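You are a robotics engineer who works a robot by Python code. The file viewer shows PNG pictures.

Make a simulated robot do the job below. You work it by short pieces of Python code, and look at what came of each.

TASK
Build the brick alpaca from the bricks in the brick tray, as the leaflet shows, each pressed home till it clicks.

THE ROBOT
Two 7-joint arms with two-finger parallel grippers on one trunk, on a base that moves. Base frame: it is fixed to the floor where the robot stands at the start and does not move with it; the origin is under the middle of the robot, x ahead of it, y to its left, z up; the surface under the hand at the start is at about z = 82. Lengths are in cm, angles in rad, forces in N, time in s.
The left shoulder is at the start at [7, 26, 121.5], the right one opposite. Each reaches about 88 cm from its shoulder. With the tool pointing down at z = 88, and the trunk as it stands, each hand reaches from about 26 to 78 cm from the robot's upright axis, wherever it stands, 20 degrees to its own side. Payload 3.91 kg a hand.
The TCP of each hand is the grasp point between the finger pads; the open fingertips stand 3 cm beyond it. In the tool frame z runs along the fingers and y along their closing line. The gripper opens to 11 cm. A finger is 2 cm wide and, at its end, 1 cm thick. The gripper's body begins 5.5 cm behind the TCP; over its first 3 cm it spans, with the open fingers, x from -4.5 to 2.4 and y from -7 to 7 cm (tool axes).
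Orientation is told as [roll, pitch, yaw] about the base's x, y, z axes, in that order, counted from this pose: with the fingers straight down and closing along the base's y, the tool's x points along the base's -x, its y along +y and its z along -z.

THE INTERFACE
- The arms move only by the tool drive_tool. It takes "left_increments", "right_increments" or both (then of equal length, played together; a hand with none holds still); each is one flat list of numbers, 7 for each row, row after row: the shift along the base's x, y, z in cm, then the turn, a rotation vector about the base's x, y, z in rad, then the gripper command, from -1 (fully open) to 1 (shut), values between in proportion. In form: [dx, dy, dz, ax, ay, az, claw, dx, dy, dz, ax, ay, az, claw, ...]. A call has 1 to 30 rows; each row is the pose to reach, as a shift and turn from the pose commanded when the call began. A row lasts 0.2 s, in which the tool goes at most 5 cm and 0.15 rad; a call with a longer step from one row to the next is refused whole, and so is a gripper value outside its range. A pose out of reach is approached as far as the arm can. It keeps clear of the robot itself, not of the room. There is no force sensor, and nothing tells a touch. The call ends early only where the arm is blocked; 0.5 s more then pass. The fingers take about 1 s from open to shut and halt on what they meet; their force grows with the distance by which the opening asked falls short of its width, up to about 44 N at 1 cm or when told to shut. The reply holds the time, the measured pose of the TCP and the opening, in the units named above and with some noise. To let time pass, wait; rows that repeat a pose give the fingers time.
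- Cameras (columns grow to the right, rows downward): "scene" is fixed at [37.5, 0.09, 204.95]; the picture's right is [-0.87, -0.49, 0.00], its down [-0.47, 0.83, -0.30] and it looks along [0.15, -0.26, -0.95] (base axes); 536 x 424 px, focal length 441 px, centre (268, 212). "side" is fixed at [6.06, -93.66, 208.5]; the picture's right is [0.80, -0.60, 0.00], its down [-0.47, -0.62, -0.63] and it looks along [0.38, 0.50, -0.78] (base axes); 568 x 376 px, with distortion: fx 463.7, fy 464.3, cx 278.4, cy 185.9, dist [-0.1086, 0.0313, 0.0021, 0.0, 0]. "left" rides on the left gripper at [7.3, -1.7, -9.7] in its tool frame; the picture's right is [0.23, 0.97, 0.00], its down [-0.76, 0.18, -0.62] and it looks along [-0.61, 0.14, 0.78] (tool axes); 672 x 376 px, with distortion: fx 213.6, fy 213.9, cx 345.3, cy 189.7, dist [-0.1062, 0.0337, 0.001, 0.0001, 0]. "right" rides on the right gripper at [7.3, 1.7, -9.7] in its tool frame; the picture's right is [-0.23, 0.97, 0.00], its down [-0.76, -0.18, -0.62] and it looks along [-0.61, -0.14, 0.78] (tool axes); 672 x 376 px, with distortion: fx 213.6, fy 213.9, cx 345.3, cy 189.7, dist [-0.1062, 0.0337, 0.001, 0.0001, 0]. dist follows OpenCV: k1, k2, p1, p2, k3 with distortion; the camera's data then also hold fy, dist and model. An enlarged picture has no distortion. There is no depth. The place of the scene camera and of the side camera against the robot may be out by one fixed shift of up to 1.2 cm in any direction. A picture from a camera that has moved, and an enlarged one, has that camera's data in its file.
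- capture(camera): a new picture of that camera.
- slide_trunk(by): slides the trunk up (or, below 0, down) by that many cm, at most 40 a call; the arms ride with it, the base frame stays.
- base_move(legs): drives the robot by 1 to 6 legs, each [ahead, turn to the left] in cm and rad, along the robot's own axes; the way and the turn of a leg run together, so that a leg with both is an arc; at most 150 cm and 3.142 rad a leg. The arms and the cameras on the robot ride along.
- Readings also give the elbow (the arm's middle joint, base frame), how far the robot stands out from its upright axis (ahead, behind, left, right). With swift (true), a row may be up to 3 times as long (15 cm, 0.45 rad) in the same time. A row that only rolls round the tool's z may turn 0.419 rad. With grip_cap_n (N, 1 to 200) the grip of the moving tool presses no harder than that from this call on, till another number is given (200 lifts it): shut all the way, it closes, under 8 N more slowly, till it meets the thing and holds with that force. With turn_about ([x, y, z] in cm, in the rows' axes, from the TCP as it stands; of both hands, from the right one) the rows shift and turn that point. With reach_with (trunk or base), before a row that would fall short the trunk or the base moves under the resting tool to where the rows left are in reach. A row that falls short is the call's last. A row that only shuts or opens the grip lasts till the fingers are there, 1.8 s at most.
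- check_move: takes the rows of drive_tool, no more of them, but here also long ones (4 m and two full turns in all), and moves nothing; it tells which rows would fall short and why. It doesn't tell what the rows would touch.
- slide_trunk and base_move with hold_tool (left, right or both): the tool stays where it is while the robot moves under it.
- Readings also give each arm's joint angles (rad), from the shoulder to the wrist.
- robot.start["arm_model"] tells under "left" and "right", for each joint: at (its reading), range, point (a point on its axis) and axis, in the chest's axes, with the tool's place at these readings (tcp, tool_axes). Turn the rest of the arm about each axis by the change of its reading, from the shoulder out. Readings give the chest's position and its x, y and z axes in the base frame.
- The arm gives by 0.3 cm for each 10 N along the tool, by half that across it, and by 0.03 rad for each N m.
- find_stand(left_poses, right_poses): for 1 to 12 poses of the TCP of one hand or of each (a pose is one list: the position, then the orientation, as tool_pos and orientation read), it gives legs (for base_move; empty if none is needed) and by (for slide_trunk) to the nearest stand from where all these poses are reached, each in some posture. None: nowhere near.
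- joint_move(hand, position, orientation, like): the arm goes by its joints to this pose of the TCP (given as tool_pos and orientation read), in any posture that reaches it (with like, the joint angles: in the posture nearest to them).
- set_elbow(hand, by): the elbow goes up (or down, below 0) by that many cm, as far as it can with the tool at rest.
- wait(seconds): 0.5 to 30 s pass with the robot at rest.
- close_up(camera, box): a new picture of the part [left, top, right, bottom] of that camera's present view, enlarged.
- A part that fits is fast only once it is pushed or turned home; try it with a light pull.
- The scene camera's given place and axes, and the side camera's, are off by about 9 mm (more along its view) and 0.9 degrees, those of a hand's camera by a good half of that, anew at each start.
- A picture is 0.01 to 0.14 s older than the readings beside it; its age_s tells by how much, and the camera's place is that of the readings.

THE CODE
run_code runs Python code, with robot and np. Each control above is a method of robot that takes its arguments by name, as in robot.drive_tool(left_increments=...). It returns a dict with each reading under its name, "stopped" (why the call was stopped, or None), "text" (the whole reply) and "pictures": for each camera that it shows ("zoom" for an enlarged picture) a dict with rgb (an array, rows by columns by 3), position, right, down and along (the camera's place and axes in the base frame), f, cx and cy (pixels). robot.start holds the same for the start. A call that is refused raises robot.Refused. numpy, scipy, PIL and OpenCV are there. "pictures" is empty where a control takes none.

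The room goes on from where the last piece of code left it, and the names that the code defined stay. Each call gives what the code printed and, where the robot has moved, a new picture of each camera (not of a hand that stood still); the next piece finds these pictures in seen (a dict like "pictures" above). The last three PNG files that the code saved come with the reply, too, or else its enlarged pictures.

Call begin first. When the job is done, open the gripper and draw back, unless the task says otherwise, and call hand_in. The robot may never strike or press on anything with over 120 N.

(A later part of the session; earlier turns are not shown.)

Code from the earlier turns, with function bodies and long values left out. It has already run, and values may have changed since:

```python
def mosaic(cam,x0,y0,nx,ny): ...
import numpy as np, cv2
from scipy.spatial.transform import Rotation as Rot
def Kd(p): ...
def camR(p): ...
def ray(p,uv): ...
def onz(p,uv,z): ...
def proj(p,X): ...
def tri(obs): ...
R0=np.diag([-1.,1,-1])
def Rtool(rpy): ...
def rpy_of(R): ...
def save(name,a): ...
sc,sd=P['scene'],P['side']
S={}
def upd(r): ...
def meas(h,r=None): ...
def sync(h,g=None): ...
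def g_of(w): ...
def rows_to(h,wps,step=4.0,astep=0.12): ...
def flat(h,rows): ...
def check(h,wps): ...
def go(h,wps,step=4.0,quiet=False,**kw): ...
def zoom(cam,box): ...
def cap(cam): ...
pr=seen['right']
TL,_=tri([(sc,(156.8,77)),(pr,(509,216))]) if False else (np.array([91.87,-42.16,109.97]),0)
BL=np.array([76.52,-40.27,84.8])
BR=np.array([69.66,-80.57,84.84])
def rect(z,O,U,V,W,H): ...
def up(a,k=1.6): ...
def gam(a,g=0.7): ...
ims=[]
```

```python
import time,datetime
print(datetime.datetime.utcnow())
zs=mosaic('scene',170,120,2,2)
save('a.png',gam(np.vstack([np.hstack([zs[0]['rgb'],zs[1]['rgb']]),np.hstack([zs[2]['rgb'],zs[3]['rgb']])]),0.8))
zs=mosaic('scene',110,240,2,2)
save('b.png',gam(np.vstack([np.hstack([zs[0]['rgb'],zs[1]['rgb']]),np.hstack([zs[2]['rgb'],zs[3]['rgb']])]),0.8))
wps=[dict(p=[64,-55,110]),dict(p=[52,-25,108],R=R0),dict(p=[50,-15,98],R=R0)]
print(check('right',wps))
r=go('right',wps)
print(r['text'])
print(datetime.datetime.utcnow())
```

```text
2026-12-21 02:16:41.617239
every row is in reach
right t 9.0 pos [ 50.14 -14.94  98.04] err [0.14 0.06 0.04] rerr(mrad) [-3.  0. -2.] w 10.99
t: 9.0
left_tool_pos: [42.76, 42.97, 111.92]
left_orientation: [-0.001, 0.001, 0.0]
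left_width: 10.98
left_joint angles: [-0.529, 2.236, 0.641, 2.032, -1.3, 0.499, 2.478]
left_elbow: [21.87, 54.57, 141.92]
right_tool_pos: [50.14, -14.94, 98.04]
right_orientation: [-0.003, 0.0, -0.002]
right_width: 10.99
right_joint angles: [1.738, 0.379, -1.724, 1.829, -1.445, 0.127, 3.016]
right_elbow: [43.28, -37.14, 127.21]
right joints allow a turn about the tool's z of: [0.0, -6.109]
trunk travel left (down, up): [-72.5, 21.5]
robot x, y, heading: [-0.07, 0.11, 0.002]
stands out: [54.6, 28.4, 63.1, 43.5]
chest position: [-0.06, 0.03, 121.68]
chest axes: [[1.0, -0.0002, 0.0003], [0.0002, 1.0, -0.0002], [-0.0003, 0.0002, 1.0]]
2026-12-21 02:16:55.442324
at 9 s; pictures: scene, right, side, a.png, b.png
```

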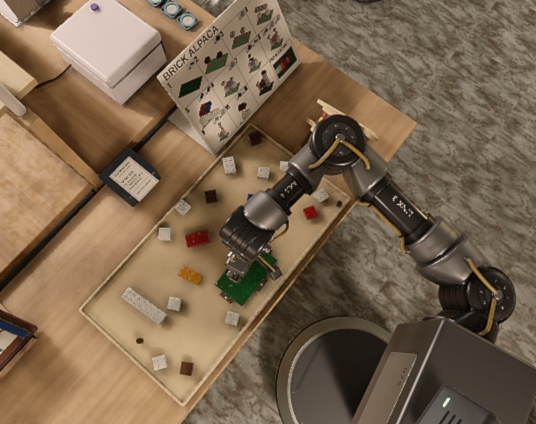

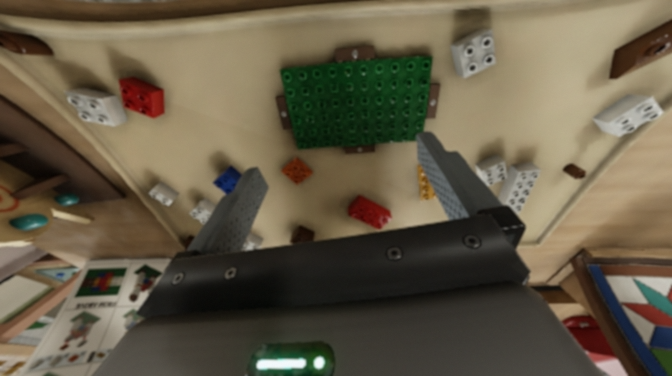

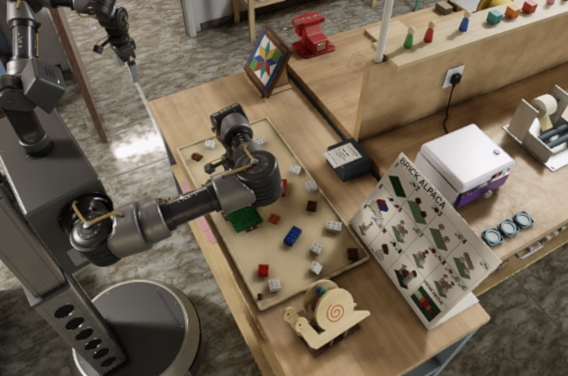

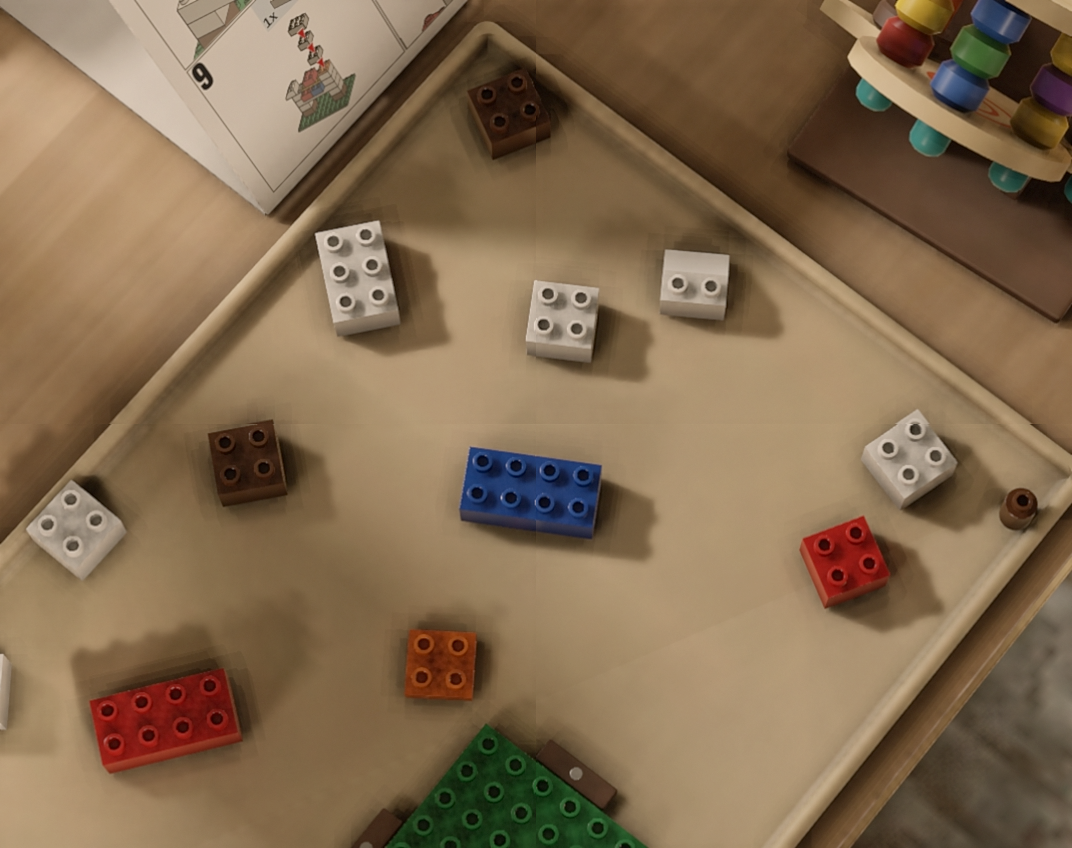

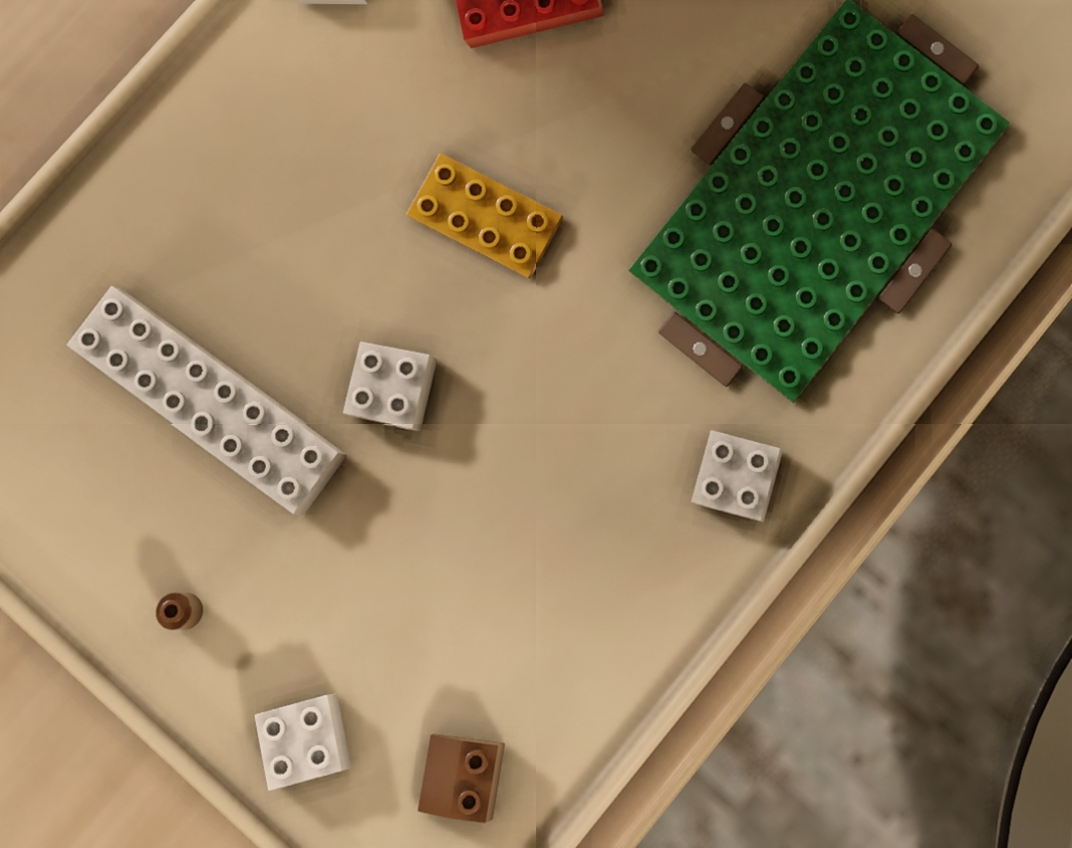

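```python
z1=zoom('right',[270,45,445,155])
z2=zoom('right',[320,60,432,123])
z3=zoom('right',[418,22,530,85])
save('a.png',up(gam(z1['rgb']),2));save('b.png',up(gam(z2['rgb']),2));save('c.png',up(z3['rgb'],2))
np.set_printoptions(precision=4)
for z in [z1,z2,z3]: print({k:v for k,v in z.items() if k!='rgb'})
for i in range(6):
    r=robot.wait(seconds=0.5)
    print(r['right_tool_pos'],r['right_orientation'],r['right_joint angles'],r['chest position'])
print(r['text'])
for i in range(4):
    c=robot.capture(camera='right');p=c['pictures']['right'];print(p['position'],p['right'],p['along'],c.keys())
```

```text
{'position': array([ 42.73, -13.18, 107.92]), 'right': array([ 0.2273,  0.9738, -0.0032]), 'down': array([ 0.7614, -0.1756,  0.6242]), 'along': array([ 0.6073, -0.1442, -0.7813]), 'f': 674.1, 'cx': 294.1, 'cy': 487.2, 'age_s': 0.119}
{'position': array([ 42.73, -13.18, 107.92]), 'right': array([ 0.2273,  0.9738, -0.0032]), 'down': array([ 0.7614, -0.1756,  0.6242]), 'along': array([ 0.6073, -0.1442, -0.7813]), 'f': 1163.3, 'cx': 158.5, 'cy': 744.9, 'age_s': 0.119}
{'position': array([ 42.73, -13.18, 107.92]), 'right': array([ 0.2273,  0.9738, -0.0032]), 'down': array([ 0.7614, -0.1756,  0.6242]), 'along': array([ 0.6073, -0.1442, -0.7813]), 'f': 1078.1, 'cx': -364.0, 'cy': 926.1, 'age_s': 0.119}
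[50.18, -14.95, 98.02] [-0.001, 0.0, 0.0] [1.74, 0.38, -1.726, 1.829, -1.443, 0.127, 3.016] [-0.02, 0.01, 121.68]
[50.19, -14.94, 98.01] [-0.001, 0.0, 0.0] [1.74, 0.379, -1.726, 1.829, -1.443, 0.127, 3.016] [-0.01, 0.01, 121.68]
[50.18, -14.94, 98.01] [-0.001, 0.0, 0.0] [1.74, 0.379, -1.726, 1.829, -1.443, 0.127, 3.016] [-0.01, 0.01, 121.68]
[50.18, -14.94, 98.02] [-0.001, 0.0, 0.0] [1.74, 0.379, -1.726, 1.829, -1.443, 0.127, 3.016] [-0.02, 0.01, 121.68]
[50.18, -14.94, 98.02] [-0.001, 0.0, 0.0] [1.74, 0.379, -1.726, 1.829, -1.443, 0.127, 3.016] [-0.02, 0.01, 121.68]
[50.18, -14.94, 98.02] [-0.001, 0.0, 0.0] [1.74, 0.379, -1.726, 1.829, -1.443, 0.127, 3.016] [-0.02, 0.01, 121.68]
t: 12.0
left_tool_pos: [42.78, 42.97, 111.93]
left_orientation: [-0.001, 0.001, 0.0]
left_width: 10.98
left_joint angles: [-0.527, 2.236, 0.641, 2.032, -1.3, 0.499, 2.478]
left_elbow: [21.69, 54.53, 142.02]
right_tool_pos: [50.18, -14.94, 98.02]
right_orientation: [-0.001, 0.0, 0.0]
right_width: 10.99
right_joint angles: [1.74, 0.379, -1.726, 1.829, -1.443, 0.127, 3.016]
right_elbow: [42.89, -36.95, 127.18]
trunk travel left (down, up): [-72.5, 21.5]
robot x, y, heading: [-0.07, 0.11, 0.002]
stands out: [54.6, 28.4, 63.0, 43.5]
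chest position: [-0.02, 0.01, 121.68]
chest axes: [[1.0, 0.0, -0.0002], [0.0, 1.0, -0.0001], [0.0002, 0.0001, 1.0]]
[ 42.77 -13.2  107.9 ] [ 0.2263  0.974  -0.0025] [ 0.6072 -0.143  -0.7815] dict_keys(['stopped', 'text', 'taken', 'pictures'])
[ 42.77 -13.2  107.9 ] [ 0.2263  0.974  -0.0025] [ 0.6072 -0.143  -0.7815] dict_keys(['stopped', 'text', 'taken', 'pictures'])
[ 42.77 -13.2  107.9 ] [ 0.2263  0.974  -0.0025] [ 0.6072 -0.143  -0.7815] dict_keys(['stopped', 'text', 'taken', 'pictures'])
[ 42.77 -13.2  107.9 ] [ 0.2263  0.974  -0.0025] [ 0.6072 -0.143  -0.7815] dict_keys(['stopped', 'text', 'taken', 'pictures'])
at 12 s; pictures: scene, side, a.png, b.png, c.png
```

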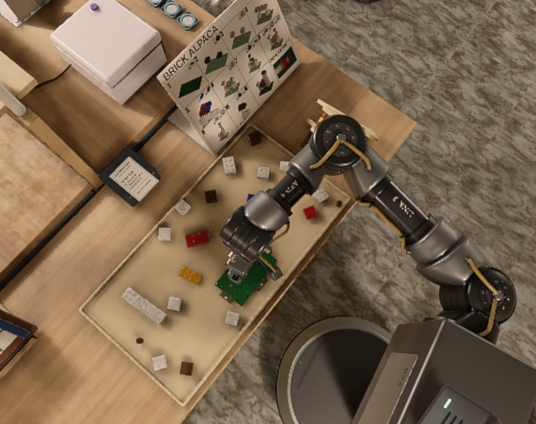

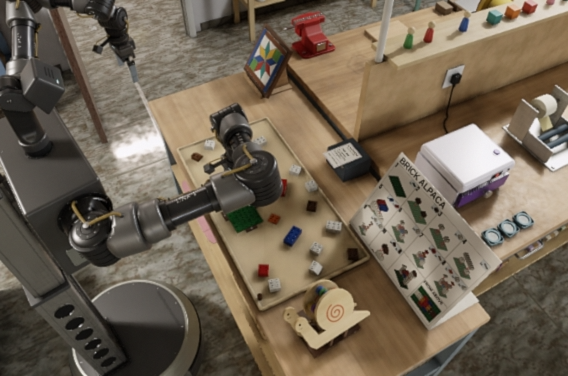

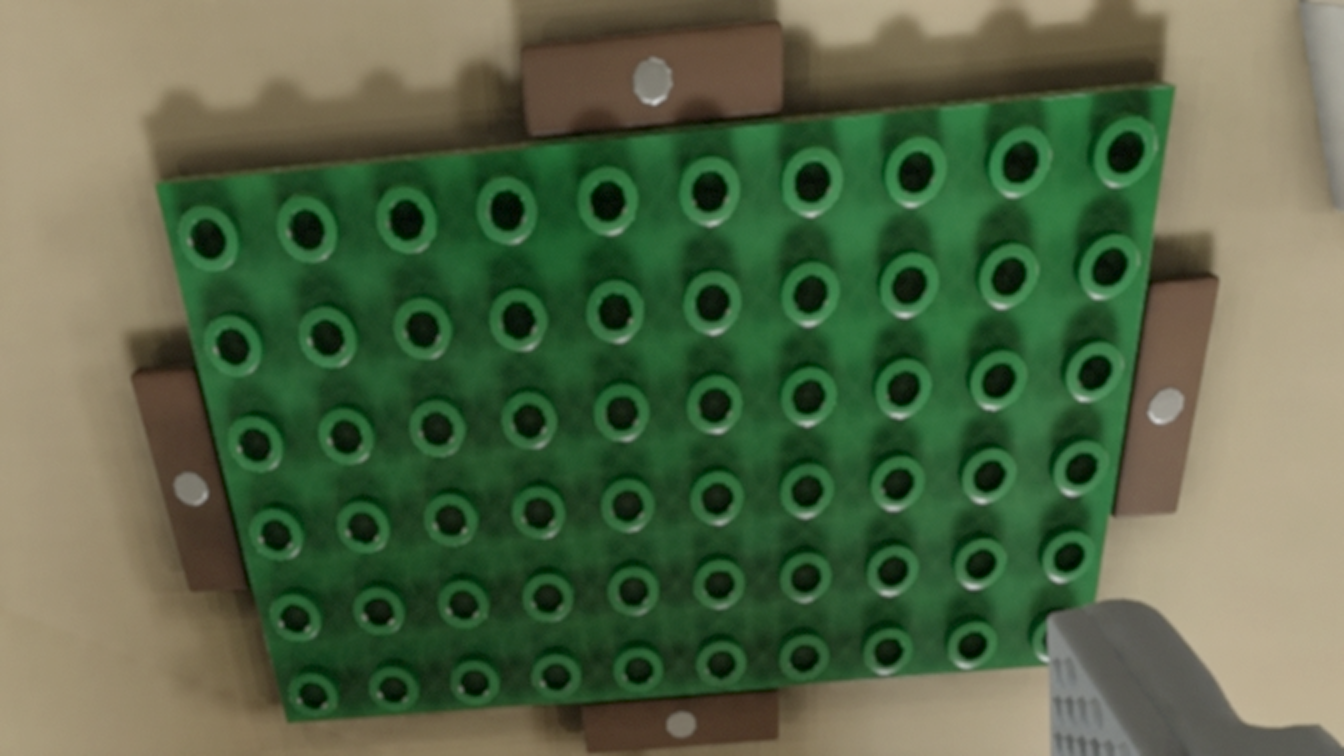

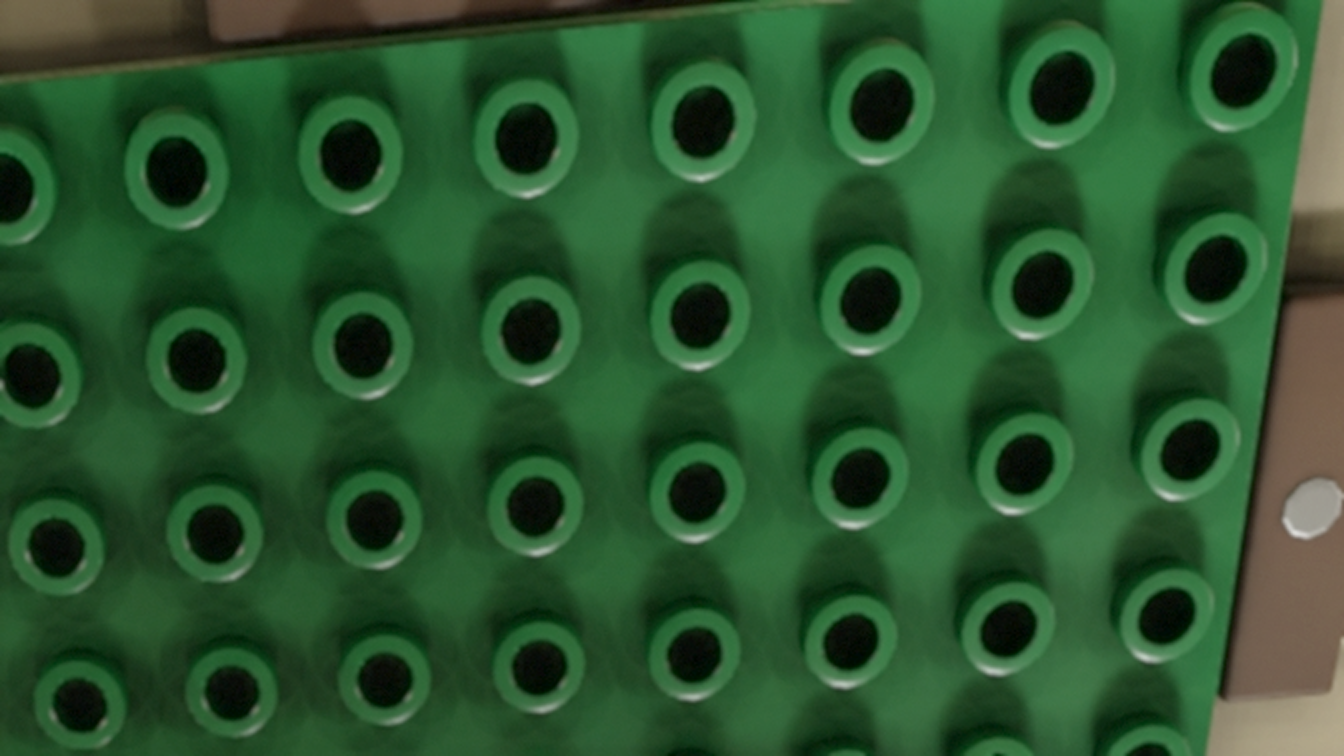

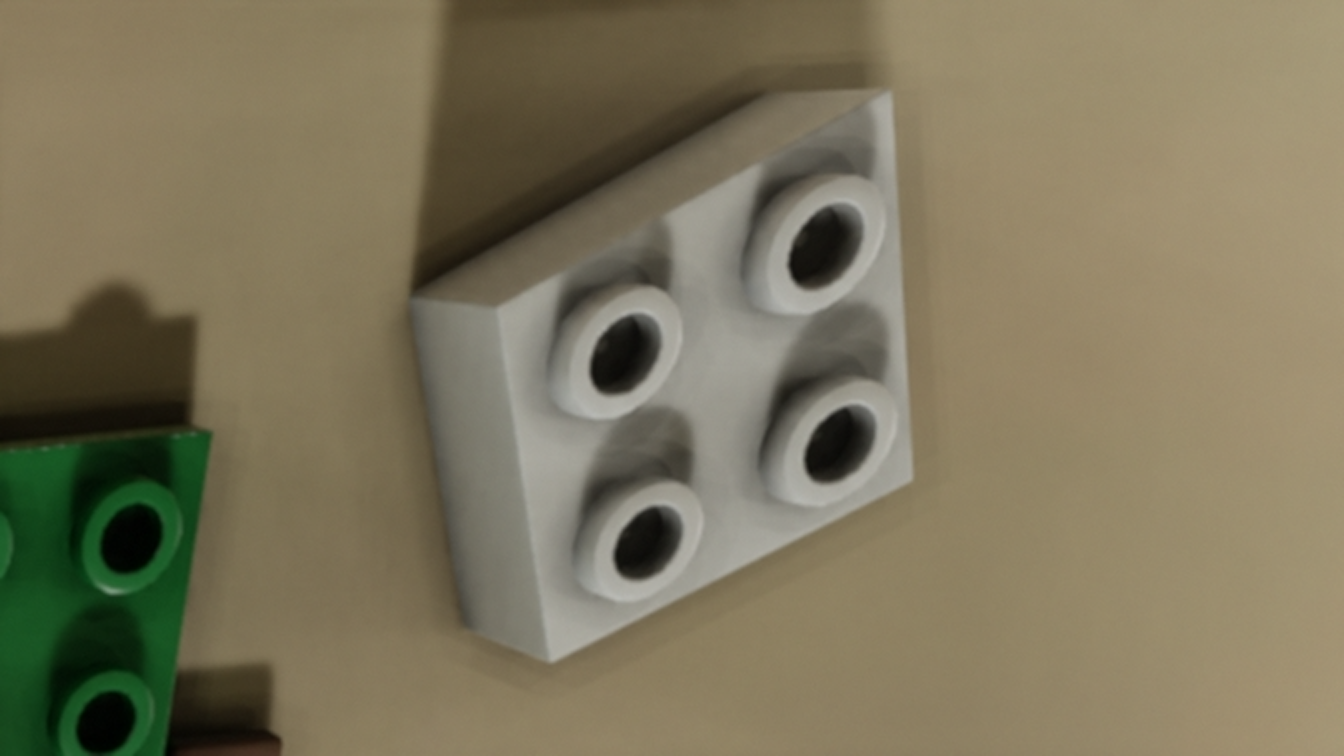

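```python
src = r'''
from scipy.optimize import least_squares
from scipy import ndimage as ndi
import pickle
PITCH=1.6
HE={'left':np.zeros(6),'right':np.zeros(6),'scene':np.zeros(6),'side':np.zeros(6)}
def corr(p,cam,d=None):
    d=HE[cam] if d is None else d
    q=dict(p);R=camR(p)
    q['position']=np.array(p['position'])+d[:3]@R
    R2=Rot.from_rotvec(d[3:]).as_matrix().T@R
    q['right'],q['down'],q['along']=R2
    q['raw']=p;q['cam']=cam
    return q
def pj(z,X):
    X=np.asarray(X,float)
    c=(X-z['position'])@camR(z).T
    return np.stack([c[...,0]/c[...,2]*z['f']+z['cx'],c[...,1]/c[...,2]*z.get('fy',z['f'])+z['cy']],-1)
def Rz(a): return Rot.from_rotvec([0,0,a]).as_matrix()
def rectp(z,O,R,hw,hh,s=60):
    u,v=np.meshgrid(np.arange(-int(hw*s),int(hw*s)+1)/s,np.arange(-int(hh*s),int(hh*s)+1)/s)
    X=np.array(O)+u[...,None]*R[:,0]+v[...,None]*R[:,1]
    m=pj(z,X).astype(np.float32)
    im=cv2.remap(z['rgb'],m[...,0],m[...,1],cv2.INTER_CUBIC,borderMode=cv2.BORDER_REPLICATE)
    H,W=z['rgb'].shape[:2]
    ok=(m[...,0]>0)&(m[...,0]<W-1)&(m[...,1]>0)&(m[...,1]<H-1)
    return im,ok
RI,RO=0.27,0.47
def scoremap(im,ok,s):
    g=np.log(im.astype(np.float32).max(2)+12)
    n=int(0.45*s);y,x=np.mgrid[-n:n+1,-n:n+1];rr=np.hypot(x,y)/s
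    T=np.clip((rr-RI)/0.04+0.5,0,1).astype(np.float32)
    M=((rr<0.42)&(rr>0.1)).astype(np.float32)
    T=(T-(T*M).sum()/M.sum())*M;T/=np.sqrt((T*T).sum())
    a=cv2.filter2D(g,-1,T);m1=cv2.filter2D(g,-1,M);m2=cv2.filter2D(g*g,-1,M)
    sc=a/np.sqrt(np.maximum(m2-m1*m1/M.sum(),0)+M.sum()*0.05**2)
    sc[cv2.erode(ok.astype(np.uint8),np.ones((2*n+1,2*n+1),np.uint8))==0]=0
    return sc
def grid(nu,nv):
    return np.array([[(i-(nu-1)/2)*PITCH,(j-(nv-1)/2)*PITCH,0] for i in range(nu) for j in range(nv)])
def find_studs(z,O,R,L,rng=0.7,arng=0.1,srng=0.0,thr=0.6,s=60,loc=0.15):
    """O,R: guess of the frame at stud-top height; L local points. returns idx, pixels, scores"""
    hw=np.abs(L[:,0]).max()*1.1+rng+1.2;hh=np.abs(L[:,1]).max()*1.1+rng+1.2
    if arng>0.2: hw=hh=np.linalg.norm(L,axis=1).max()+rng+1.2
    im,ok=rectp(z,O,R,hw,hh,s);sc=scoremap(im,ok,s)
    c=np.array([int(hw*s),int(hh*s)]);n=int(rng*s)
    sp=np.pad(np.maximum(sc,0)**2,200);best=(-1,)
    rad=max(np.linalg.norm(L,axis=1).max(),0.5);da=0.04/rad
    for k in (np.arange(-srng,srng+1e-9,da*2) if srng else [0]):
      for a in (np.arange(-arng,arng+1e-9,da) if arng else [0]):
        q=np.round((L@Rz(a).T)[:,:2]*(1+k)*s).astype(int)+c
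        acc=sum(sp[200+y-n:200+y+n+1,200+x-n:200+x+n+1] for x,y in q)
        j=np.unravel_index(acc.argmax(),acc.shape)
        if acc[j]>best[0]: best=(acc[j],q+np.array([j[1]-n,j[0]-n]))
    idx=[];px=[];ss=[];m=int(loc*s)
    for i,(x,y) in enumerate(best[1]):
        w=sc[y-m:y+m+1,x-m:x+m+1]
        if w.shape!=(2*m+1,2*m+1): continue
        j=np.unravel_index(w.argmax(),w.shape)
        if w[j]<thr or min(j)==0 or max(j)==2*m: continue
        yy,xx=j
        dx=0.5*(w[yy,xx-1]-w[yy,xx+1])/(w[yy,xx-1]-2*w[j]+w[yy,xx+1]);dy=0.5*(w[yy-1,xx]-w[yy+1,xx])/(w[yy-1,xx]-2*w[j]+w[yy+1,xx])
        l=np.array([(x-m+xx+dx-c[0])/s,(y-m+yy+dy-c[1])/s,0])
        idx.append(i);px.append(pj(z,np.array(O)+R@l));ss.append(w[j])
    return np.array(idx,int),np.array(px).reshape(-1,2),np.array(ss)
def draw_pts(z,px,k=2,g=0.7,col=(255,0,255)):
    im=up(gam(z['rgb'],g),k).copy()
    for p in px: cv2.drawMarker(im,tuple(int(round(v)) for v in (p+0.5)*k-0.5),col,cv2.MARKER_CROSS,8,1)
    return im
def up(a,k=1.6): return cv2.resize(a,None,fx=k,fy=k,interpolation=cv2.INTER_CUBIC)
def gam(a,g=0.7): return (255*(a/255.)**g).astype(np.uint8)
SZ={'scene':(536,424),'side':(568,376),'left':(672,376),'right':(672,376)}
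LASTCAM={}
def curcam(cam):
    if cam in ('scene','side'): return corr(robot.start['pictures'][cam],cam)
    p0=robot.start['pictures'][cam];t0,R0_=meas(cam,robot.start);t,R=meas(cam)
    q=dict(p0);D=R@R0_.T
    q['position']=t+D@(np.array(p0['position'])-t0)
    for k in ['right','down','along']: q[k]=D@np.array(p0[k])
    return corr(q,cam)
def look(cam,X,margin=6):
    uv=proj(curcam(cam),X).reshape(-1,2);W,H=SZ[cam]
    lo=uv.min(0)-margin;hi=uv.max(0)+margin;c=(lo+hi)/2
    w=max(hi[0]-lo[0],(hi[1]-lo[1])*W/H,W/6*0.9);w=min(w,W);h=w*H/W
    c=np.clip(c,[w/2,h/2],[W-w/2,H-h/2])
    return corr(zoom(cam,[c[0]-w/2,c[1]-h/2,c[0]+w/2,c[1]+h/2]),cam)
'''
open('h3.py','w').write(src); exec(src)
px=np.array([(207,238),(1125,150),(313,694),(1068,557)])/2
L=np.array([[-7.2,4,0],[7.2,4,0],[-7.2,-4,0],[7.2,-2.4,0]])
def f(x): return (pj(z1,x[:3]+L@Rz(x[3]).T)-px).ravel()
o=least_squares(f,[52,-15,84,1.57]);print(o.x,o.fun)
PL=o.x.copy()
G=grid(10,6)
t=time.time();idx,px,ss=find_studs(z1,PL[:3],Rz(PL[3]),G,rng=1.0,arng=0.03,srng=0.02);print(time.time()-t,len(idx),ss.round(2))
save('a.png',draw_pts(z1,px))
def f(x): return (pj(z1,x[:3]+G[idx]@(Rot.from_rotvec([x[4],x[5],0]).as_matrix()@Rz(x[3])).T)-px).ravel()
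o=least_squares(f,list(PL)+[0,0]);print(o.x,o.fun.std())
im,ok=rectp(z2,o.x[:3]+Rz(o.x[3])@np.array([2.4,2.4,0]),Rz(o.x[3]),3,2,200);save('b.png',gam(im))
```

```text
[ 50.4718 -13.6056  83.7972   1.4254] [-0.138   0.2236  0.2539  0.5083 -0.2739 -0.1585  0.1113 -0.7149]
0.6897578239440918 59 [0.94 0.94 0.96 0.96 0.96 0.96 0.94 0.94 0.96 0.96 0.96 0.97 0.94 0.95 0.96 0.97 0.97 0.97 0.95 0.96 0.96 0.96 0.97 0.97 0.95 0.95 0.96 0.96 0.97
 0.97 0.95 0.96 0.96 0.96 0.97 0.97 0.95 0.96 0.96 0.96 0.97 0.97 0.94 0.96 0.96 0.96 0.97 0.97 0.95 0.96 0.96 0.96 0.97 0.97 0.96 0.97 0.97 0.97
 0.97]
[ 50.4836 -13.607   83.7874   1.4247  -0.0018  -0.008 ] 0.0685914758795888
at 12 s; pictures: a.png, b.png
```

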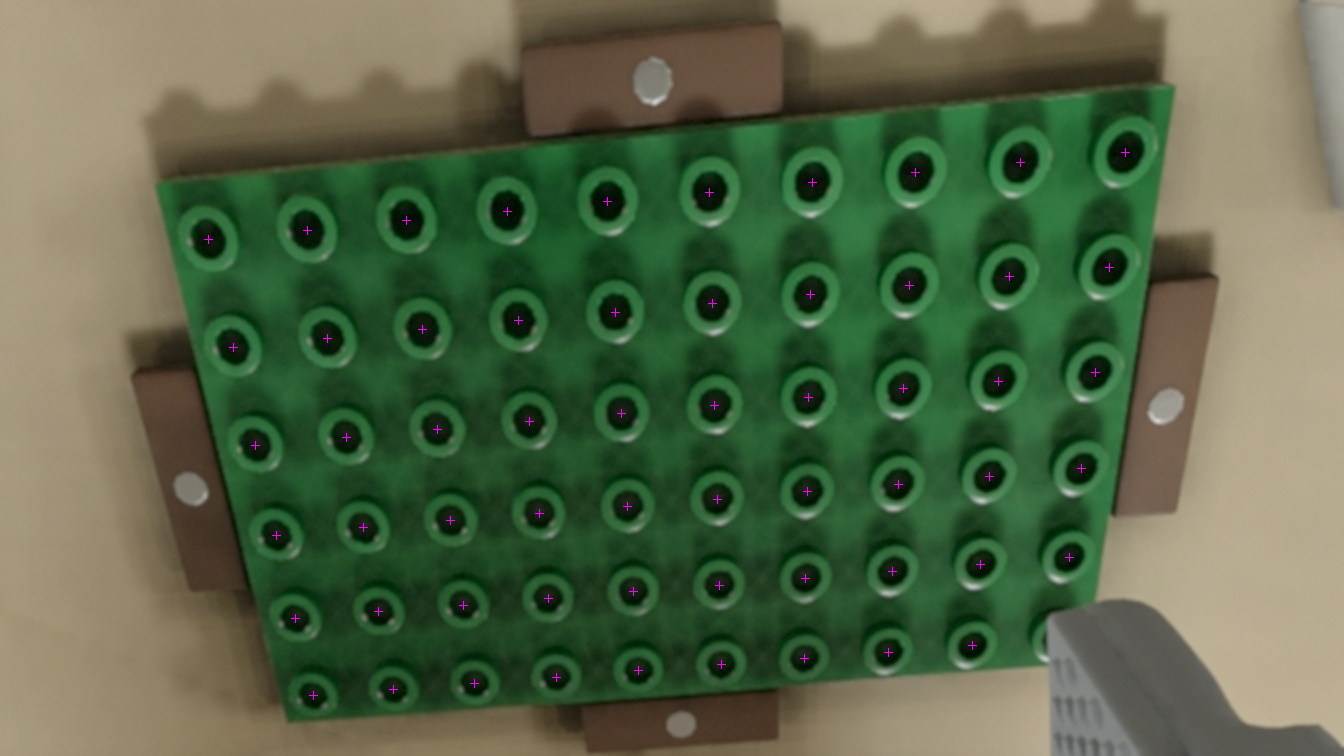

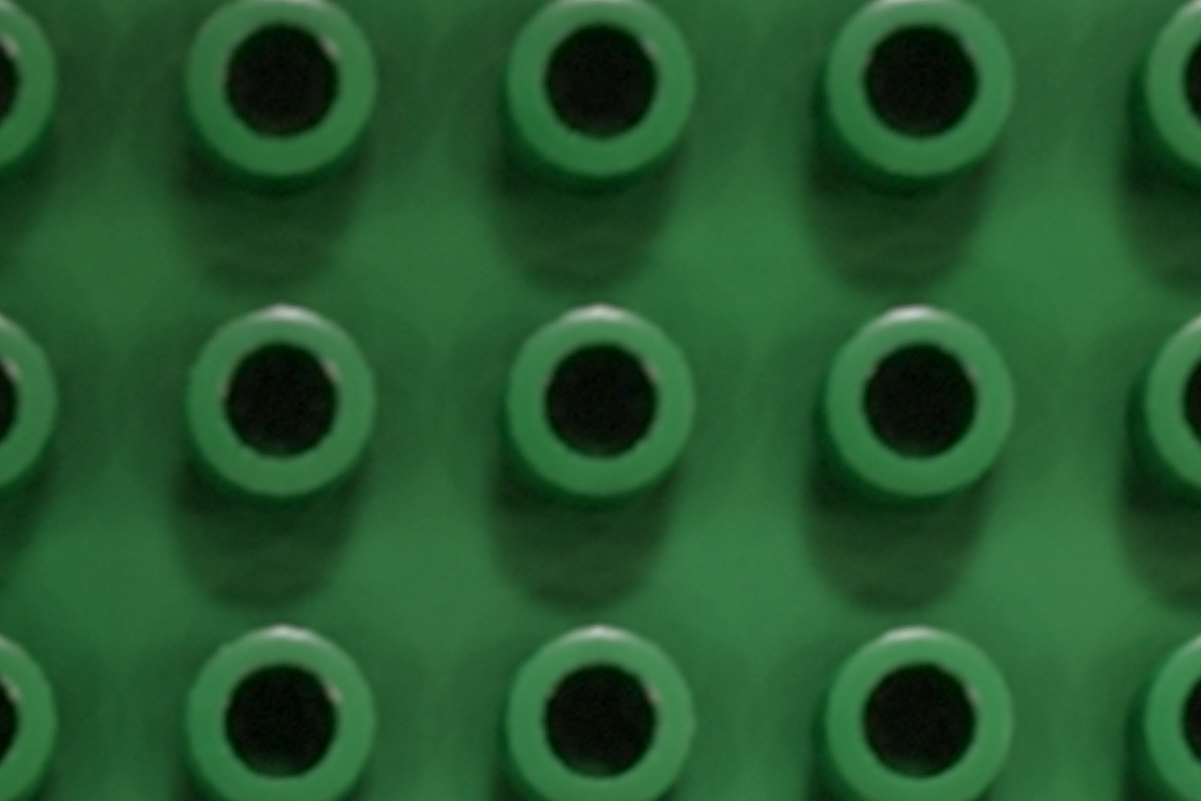

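```python
RI=0.28
def settle(t=0.5): return upd(robot.wait(seconds=t))
def Ry(yaw,pitch=0,roll=0): return Rz(yaw)@Rtool([roll,pitch,0])
def platepts(): return PL[:3]+G@Rz(PL[3]).T
VIEWS={'left':[],'right':[]}
def calview(h,yaw,pitch,roll,zz,off=(0,0),mv=True):
    R=Ry(yaw,pitch,roll)
    # plate centre sits ~1.5 cm off the tool axis
    d=(zz-PL[2])/-R[2,2]
    p=PL[:3]-R[:,2]*d+R[:,0]*off[0]+R[:,1]*off[1]
    go(h,dict(p=p,R=R),quiet=True);settle(1.0)
    z=look(h,platepts())
    idx,px,ss=find_studs(z,PL[:3],Rz(PL[3]),G,rng=1.3,arng=0.03,srng=0.03,thr=0.85)
    def f(x): return (pj(z,x[:3]+G[idx]@(Rot.from_rotvec([x[4],x[5],0]).as_matrix()@Rz(x[3])).T)-px).ravel()
    o=least_squares(f,list(PL)+[0,0]);print(round(yaw,2),pitch,roll,len(idx),o.x,o.fun.std().round(2),S['r'][h+'_joint angles'])
    VIEWS[h].append((z['raw'],idx,px,meas(h)))
    return z,px
for a in [(0.1,0,0,96),(0.1,0.3,0,97),(0.7,0,0,94),(1.425,0,0,94),(1.425,0,0,102),(1.425,0.3,0,96),(1.425,0,0.3,98),(1.425,0,-0.3,98),(2.2,0,0,95),(3.0,0,0,95)]:
    z,px=calview('right',*a)
save('a.png',draw_pts(z,px))
print(S['r']['text'])
```

```text
0.1 0 0 60 [ 50.6216 -13.556   83.6624   1.4232  -0.0019  -0.0085] 0.08 [1.73, 0.335, -1.785, 1.794, -1.381, 0.11, 2.927]
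0.1 0.3 0 60 [ 50.5646 -13.6529  83.4728   1.4251  -0.0052  -0.0035] 0.13 [1.84, 0.108, -2.114, 1.29, -1.316, 0.656, 2.578]
0.7 0 0 59 [ 50.8635 -13.3793  83.5428   1.423    0.002   -0.0063] 0.07 [1.866, 0.279, -2.082, 1.819, -1.089, 0.175, 2.384]
1.43 0 0 59 [ 51.0291 -12.7132  83.6594   1.4232   0.0059  -0.0057] 0.09 [1.902, 0.253, -2.15, 1.824, -1.019, 0.195, 1.674]
1.43 0 0 59 [ 51.1709 -12.9382  83.5923   1.4245   0.0066  -0.0052] 0.1 [2.058, 0.278, -2.089, 1.855, -1.086, 0.349, 1.684]
1.43 0.3 0 58 [ 50.9836 -12.9507  83.5218   1.4232   0.0028  -0.0022] 0.11 [1.941, -0.063, -2.197, 1.593, -1.232, 0.407, 1.682]
1.43 0 0.3 55 [ 51.055  -12.8916  83.263    1.422    0.004   -0.0078] 0.09 [1.915, 0.157, -2.231, 1.377, -1.114, 0.738, 1.325]
1.43 0 -0.3 56 [ 51.1276 -12.8817  83.7533   1.4247   0.0059  -0.0039] 0.07 [2.018, 0.206, -2.1, 2.208, -1.115, -0.147, 2.068]
2.2 0 0 57 [ 50.883  -12.3267  83.5777   1.4239   0.0091  -0.0027] 0.11 [1.936, 0.251, -2.173, 1.84, -0.991, 0.213, 0.915]
3.0 0 0 54 [ 50.0798 -13.7374  83.5435   1.4255   0.0075   0.0014] 0.09 [1.958, 0.237, -2.21, 1.841, -0.955, 0.23, 0.122]
t: 36.9
left_tool_pos: [42.78, 42.98, 111.93]
left_orientation: [-0.001, 0.001, 0.0]
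left_width: 10.98
left_joint angles: [-0.524, 2.238, 0.641, 2.03, -1.304, 0.503, 2.477]
left_elbow: [21.41, 54.42, 141.86]
right_tool_pos: [50.46, -13.51, 94.86]
right_orientation: [-0.001, -0.004, 3.001]
right_width: 10.99
right_joint angles: [1.958, 0.237, -2.21, 1.841, -0.955, 0.23, 0.122]
right_elbow: [42.13, -32.5, 134.05]
trunk travel left (down, up): [-72.5, 21.5]
robot x, y, heading: [-0.07, 0.11, 0.002]
stands out: [60.2, 28.4, 63.0, 39.5]
chest position: [0.11, 0.02, 121.48]
chest axes: [[1.0, 0.0, -0.0002], [0.0, 1.0, -0.0002], [0.0002, 0.0002, 1.0]]
at 37 s; pictures: scene, right, side, a.png
```

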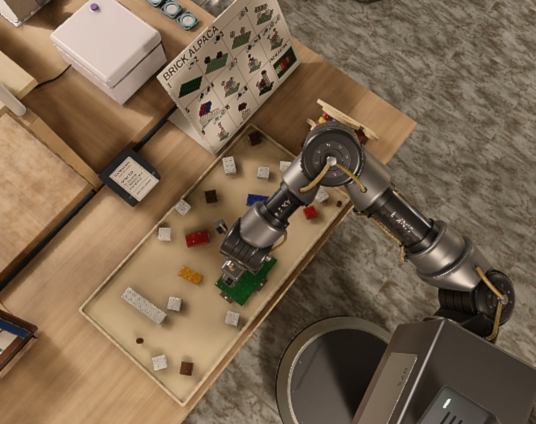

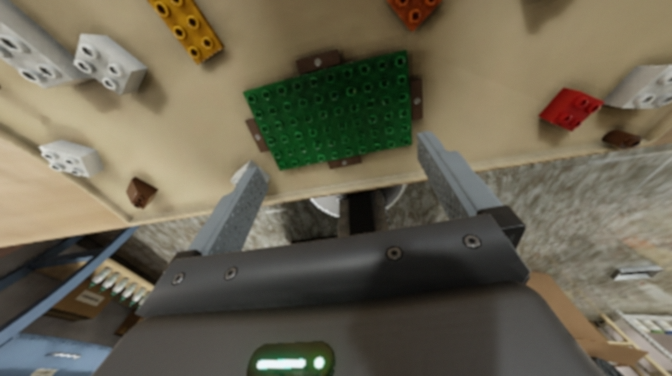

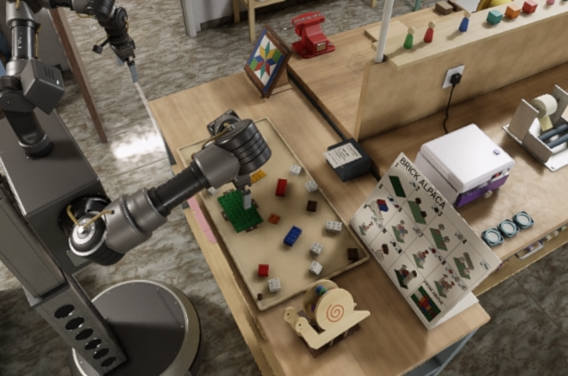

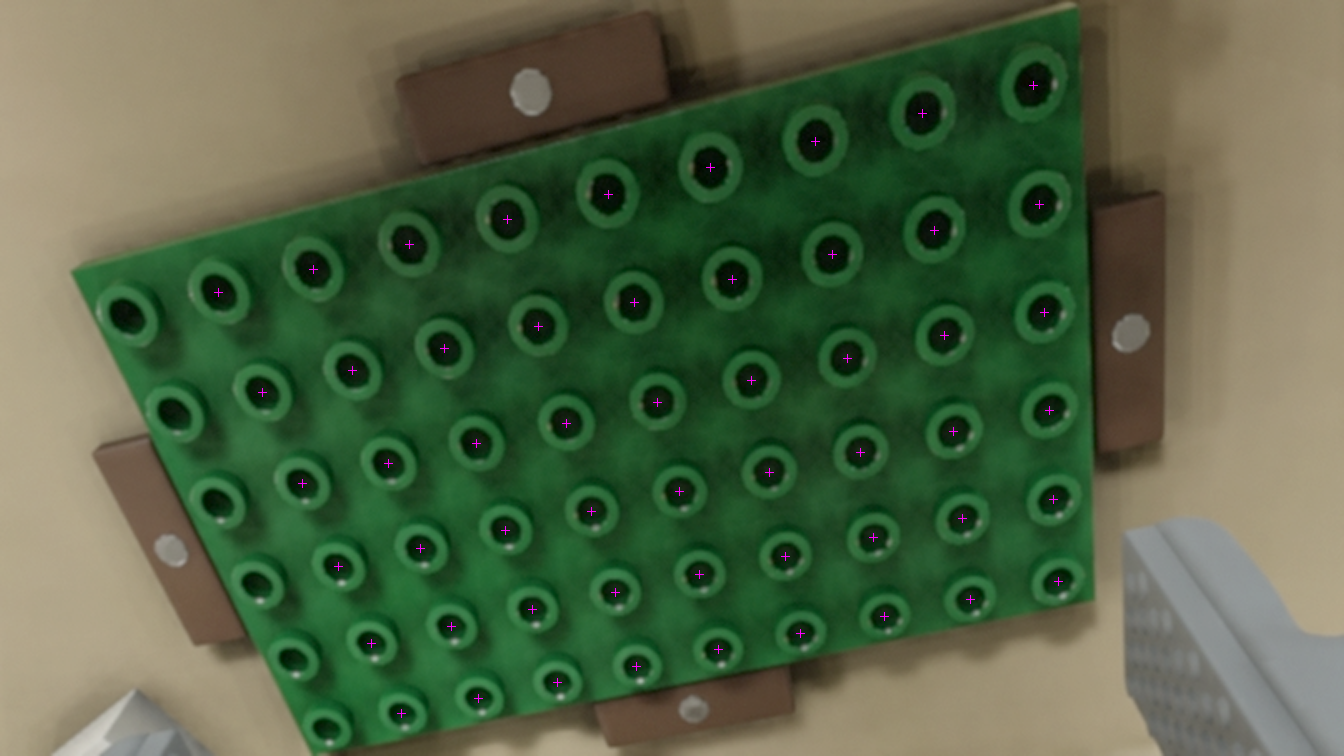

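```python
VIEWS['right'].pop()
def calib(h,fixscale=False):
    V=VIEWS[h]
    def f(x):
        X=x[6:9]+(1 if fixscale else x[10])*G@Rz(x[9]).T
        return np.concatenate([(pj(corr(z,h,x[:6]),X[idx])-px).ravel() for z,idx,px,m in V]+[[x[10]-1]])
    o=least_squares(f,list(HE[h])+list(PL)+[1.0]);print('HE',o.x[:6],'PL',o.x[6:10],'scale',o.x[10],'rms',o.fun.std())
    for z,idx,px,m in V:
        zc=corr(z,h,o.x[:6])
        def g(x): return (pj(zc,x[:3]+G[idx]@(Rot.from_rotvec([x[4],x[5],0]).as_matrix()@Rz(x[3])).T)-px).ravel()
        print(least_squares(g,list(o.x[6:10])+[0,0]).x-np.r_[o.x[6:10],0,0])
    return o.x
x=calib('right')
HE['right']=x[:6];PL=x[6:10]
```

```text
HE [ 0.3452 -0.2561 -0.4311 -0.0055  0.0045  0.0229] PL [ 50.3907 -12.9209  83.7177   1.4051] scale 1.0045379959641767 rms 1.3656607580117472
[-0.0303  0.0268  0.1648  0.0029  0.0149 -0.0165]
[-0.0029 -0.0369  0.0192  0.0008  0.0064 -0.0119]
[-0.1064 -0.0989  0.0493  0.0027  0.0203 -0.0034]
[-0.031   0.0805  0.1606  0.0028  0.0175  0.0087]
[-0.0034 -0.0531  0.0947  0.0042  0.0182  0.0092]
[-0.0993 -0.0553  0.072  -0.0012  0.0137  0.007 ]
[ 0.0242 -0.0616 -0.035  -0.0004  0.0108  0.0074]
[-0.0324 -0.026   0.0339  0.0078  0.0216  0.0099]
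[0.085  0.0257 0.0665 0.0036 0.0073 0.0158]
at 37 s; pictures: none, as the robot has not moved
```

```python
def pnp(zc,L,px,x0):
    def g(x): return (pj(zc,x[:3]+L@(Rot.from_rotvec([x[4],x[5],0]).as_matrix()@Rz(x[3])).T)-px).ravel()
    o=least_squares(g,list(x0[:4])+[0,0]);return o.x,o.fun.std()
def Rof(x): return Rot.from_rotvec([x[4],x[5],0]).as_matrix()@Rz(x[3])
def calib2(h,V=None,fixscale=True,wr=0.001,wp=0.05):
    V=V or VIEWS[h];obs=[]
    for z,idx,px,m in V:
        x,_=pnp(z,G[idx],px,PL);R=camR(z)
        obs.append((z,R@(x[:3]-z['position']),R@Rof(x)))
    def res(x):
        out=[]
        for z,t,Rc in obs:
            zc=corr(z,h,x[:6]);R=camR(zc)
            out.append(np.r_[zc['position']+R.T@t*(1 if fixscale else x[12])-x[6:9],Rot.from_matrix(R.T@Rc@Rof(x[6:12]).T).as_rotvec()])
        return np.array(out)
    o=least_squares(lambda x:np.r_[(res(x)/np.r_[[wp]*3,[wr]*3]).ravel(),x[12]-1],np.r_[np.zeros(6),PL,0,0,1])
    print('HE',o.x[:6],'PL',o.x[6:12],'scale',o.x[12]);print(res(o.x)*np.r_[10,10,10,1000,1000,1000])
    return o.x
np.set_printoptions(precision=3)
x=calib2('right',fixscale=False);x=calib2('right')
```

```text
HE [ 0.575 -0.098 -0.076  0.006  0.003  0.002] PL [ 50.359 -12.915  83.695   1.424   0.001  -0.   ] scale 0.9924238315239584
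[[ 0.451  0.513  0.893  0.939 -3.214 -0.153]
 [ 0.242 -0.347 -0.477 -2.387  1.818  0.39 ]
 [-0.539 -0.171 -0.453  1.219  0.51  -0.343]
 [-0.472  1.611  0.694  0.568 -0.251 -0.115]
 [ 0.526 -0.968  0.625  1.254  0.264  1.207]
 [-0.997 -0.427 -0.114 -2.552  3.291 -1.522]
 [ 0.26  -0.487 -0.851 -0.856 -2.442  0.028]
 [ 0.175 -0.22  -0.215  0.596  1.548 -0.031]
 [ 0.355  0.497 -0.102  1.219 -1.525  0.539]]
HE [ 0.58  -0.033 -0.251  0.006  0.003  0.002] PL [ 50.359 -12.911  83.697   1.424   0.001  -0.   ] scale 1.0
[[ 0.449  0.512  0.966  0.938 -3.215 -0.153]
 [ 0.235 -0.349 -0.529 -2.388  1.817  0.39 ]
 [-0.544 -0.166 -0.232  1.219  0.509 -0.343]
 [-0.474  1.606  0.916  0.568 -0.251 -0.115]
 [ 0.528 -0.971  0.244  1.255  0.264  1.207]
 [-0.994 -0.408 -0.09  -2.551  3.292 -1.522]
 [ 0.236 -0.483 -0.975 -0.855 -2.441  0.027]
 [ 0.206 -0.229 -0.344  0.595  1.549 -0.031]
 [ 0.356  0.487  0.044  1.219 -1.523  0.539]]
at 37 s; pictures: none, as the robot has not moved
```

```python
HE['right']=x[:6];PL=x[6:10]
go('right',[dict(p=[50,-25,104],R=Ry(2.2)),dict(p=[42,-45,112],R=Ry(1.2))]);settle()
z=look('scene',platepts())
idx,px,ss=find_studs(z,onz(sc,[(246.3,272.5)],83.7),Rz(PL[3]),G,rng=1.0,arng=0.04,srng=0.02,thr=0.8)
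xs,e=pnp(z,G[idx],px,PL);print(len(idx),xs,e)
o=least_squares(lambda d:np.r_[(pj(corr(z['raw'],'scene',d),platepts()[idx])-px).ravel()/0.3,d[:3]/0.9,d[3:]/0.016],np.zeros(6));print(o.x,o.fun[:-6].std())
HE['scene']=o.x;scc=corr(sc,'scene')
ma=lambda p:(170+p[0]/6.022,120+p[1]/6.057)
mb=lambda p:(110+p[0]/6.022,240+p[1]/6.057)
# name: (nu,nv, first stud, stud along u, opposite corner stud, stud height guess)
raw={'brA':(2,2,ma,(487,95),(518,82),(529,110)),'w23':(3,2,ma,(333,241),(346,302),(378,295)),'wA':(2,2,ma,(547,294),(581,298),(577,329)),
'wB':(2,2,ma,(914,429),(888,448),(908,474)),'r22':(2,2,ma,(824,544),(855,533),(869,564)),'blue':(4,2,ma,(481,460),(582,475),(578,507)),
'brB':(2,2,ma,(225,442),(257,436),(263,468)),'wC':(2,2,ma,(70,499),(49,524),(73,545)),'or':(2,2,ma,(424,643),(458,645),(456,679)),
'r24':(4,2,ma,(107,710),(209,685),(217,718)),'ye':(4,2,mb,(444,174),(537,220),(520,252)),'w28':(8,2,mb,(111,308),(311,456),(288,487)),
'wD':(2,2,mb,(371,360),(406,368),(398,404)),'wE':(2,2,mb,(722,451),(758,460),(748,497)),'wF':(2,2,mb,(274,728),(311,718),(318,757))}
B={}
for k,(nu,nv,m,a,b,c) in raw.items():
    zz=83.7 if k in('or','ye') else 85.0
    A,Bb,C=onz(scc,[m(a),m(b),m(c)],zz)
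    B[k]=dict(L=grid(nu,nv),n=(nu,nv),x=np.r_[(A+C)/2,np.arctan2(*(Bb-A)[[1,0]])])
B['wG']=dict(L=grid(2,2),n=(2,2),x=np.r_[onz(scc,[(164,234)],85),0.5])
# slopes: frame at the middle of the two studs, local x towards the slope
for k,m,a,b,t in [('wS',ma,(678,284),(710,287),(696,254)),('bS',mb,(475,761),(469,802),(430,776))]:
    A,Bb,C=onz(scc,[m(a),m(b),m(t)],85);d=(Bb-A);n=np.array([-d[1],d[0],0]);n*=np.sign(n@(C-A))
    B[k]=dict(L=grid(1,2),n=(1,2),x=np.r_[(A+Bb)/2,np.arctan2(n[1],n[0])])
B['eA']=dict(L=grid(1,1),n=(1,1),x=np.r_[onz(scc,[ma((1022,500))],85),0])
B['eB']=dict(L=grid(1,1),n=(1,1),x=np.r_[onz(scc,[mb((171,610))],85),0])
for k,b in B.items():
    z=look('scene',b['x'][:3]+b['L']@Rz(b['x'][3]).T)
    idx,px,ss=find_studs(z,b['x'][:3],Rz(b['x'][3]),b['L'],rng=0.6,arng=0.15 if len(b['L'])>1 else 0,thr=0.5)
    if len(idx)==len(b['L']):
        o=least_squares(lambda x:np.r_[(pj(z,np.r_[x[:2],b['x'][2]]+b['L']@Rz(x[2]).T)-px).ravel(),1e-3*(x[2]-b['x'][3])],b['x'][[0,1,3]])
        b['x'][[0,1,3]]=o.x
    print(k,b['x'],len(idx),ss.min() if len(ss) else 0,o.fun.std().round(2))
print('tray corners',onz(scc,[(80,311),(183,405),(250,124),ma((1075,470))],84))
save('a.png',draw_pts(z,px))
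```

```text
right t 40.6 pos [ 41.87 -45.05 112.01] err [-0.13 -0.05  0.01] rerr(mrad) [ 5.795 -4.406 -2.007] w 10.99
57 [ 52.55  -14.489  85.015   1.423  -0.01   -0.008] 0.08422349921875417
[ 0.646  0.974  0.746 -0.014  0.004 -0.003] 0.28590114711194986
brA [ 68.302 -48.702  85.     -2.22 ] 4 0.9497835 0.07
w23 [ 70.336 -37.46   85.      2.299] 6 0.95317036 0.03
wA [ 60.556 -40.418  85.     -2.755] 4 0.9525041 0.04
wB [ 42.695 -42.475  85.      1.121] 4 0.94776964 0.04
r22 [ 43.023 -36.479  85.     -2.259] 4 0.9518902 0.03
blue [ 57.61  -32.194  85.     -2.774] 8 0.9504292 0.06
brB [ 70.091 -26.77   85.     -2.433] 4 0.9315858 0.06
wC [ 75.395 -19.973  85.      1.396] 4 0.9275111 0.07
or [ 57.198 -22.921  83.7    -2.678] 4 0.9411151 0.08
r24 [ 66.803 -14.225  85.     -2.379] 8 0.94095784 0.07
ye [63.243 -4.645 83.7   -3.09 ] 8 0.96326786 0.04
w28 [69.502  8.338 85.     3.058] 16 0.96899647 0.04
wD [62.72   3.847 85.    -2.809] 4 0.96604663 0.05
wE [47.318 -0.442 85.    -2.88 ] 4 0.95447654 0.04
wF [57.889 18.235 85.    -2.368] 4 0.93482065 0.04
wG [ 75.449 -10.946  85.      0.503] 4 0.9323437 0.04
wS [ 55.688 -44.763  85.     -1.153] 2 0.952147 0.01
bS [50.523 15.898 85.     0.391] 2 0.95957136 0.03
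eA [ 37.041 -42.895  85.      0.   ] 1 0.9556979 0.0
eB [65.506 16.386 85.     0.   ] 1 0.9667767 0.0
tray corners [[ 83.52   17.798  84.   ]
 [ 47.27   23.858  84.   ]
 [ 71.804 -52.106  84.   ]
 [ 35.508 -45.793  84.   ]]
at 41 s; pictures: scene, right, side, a.png
```

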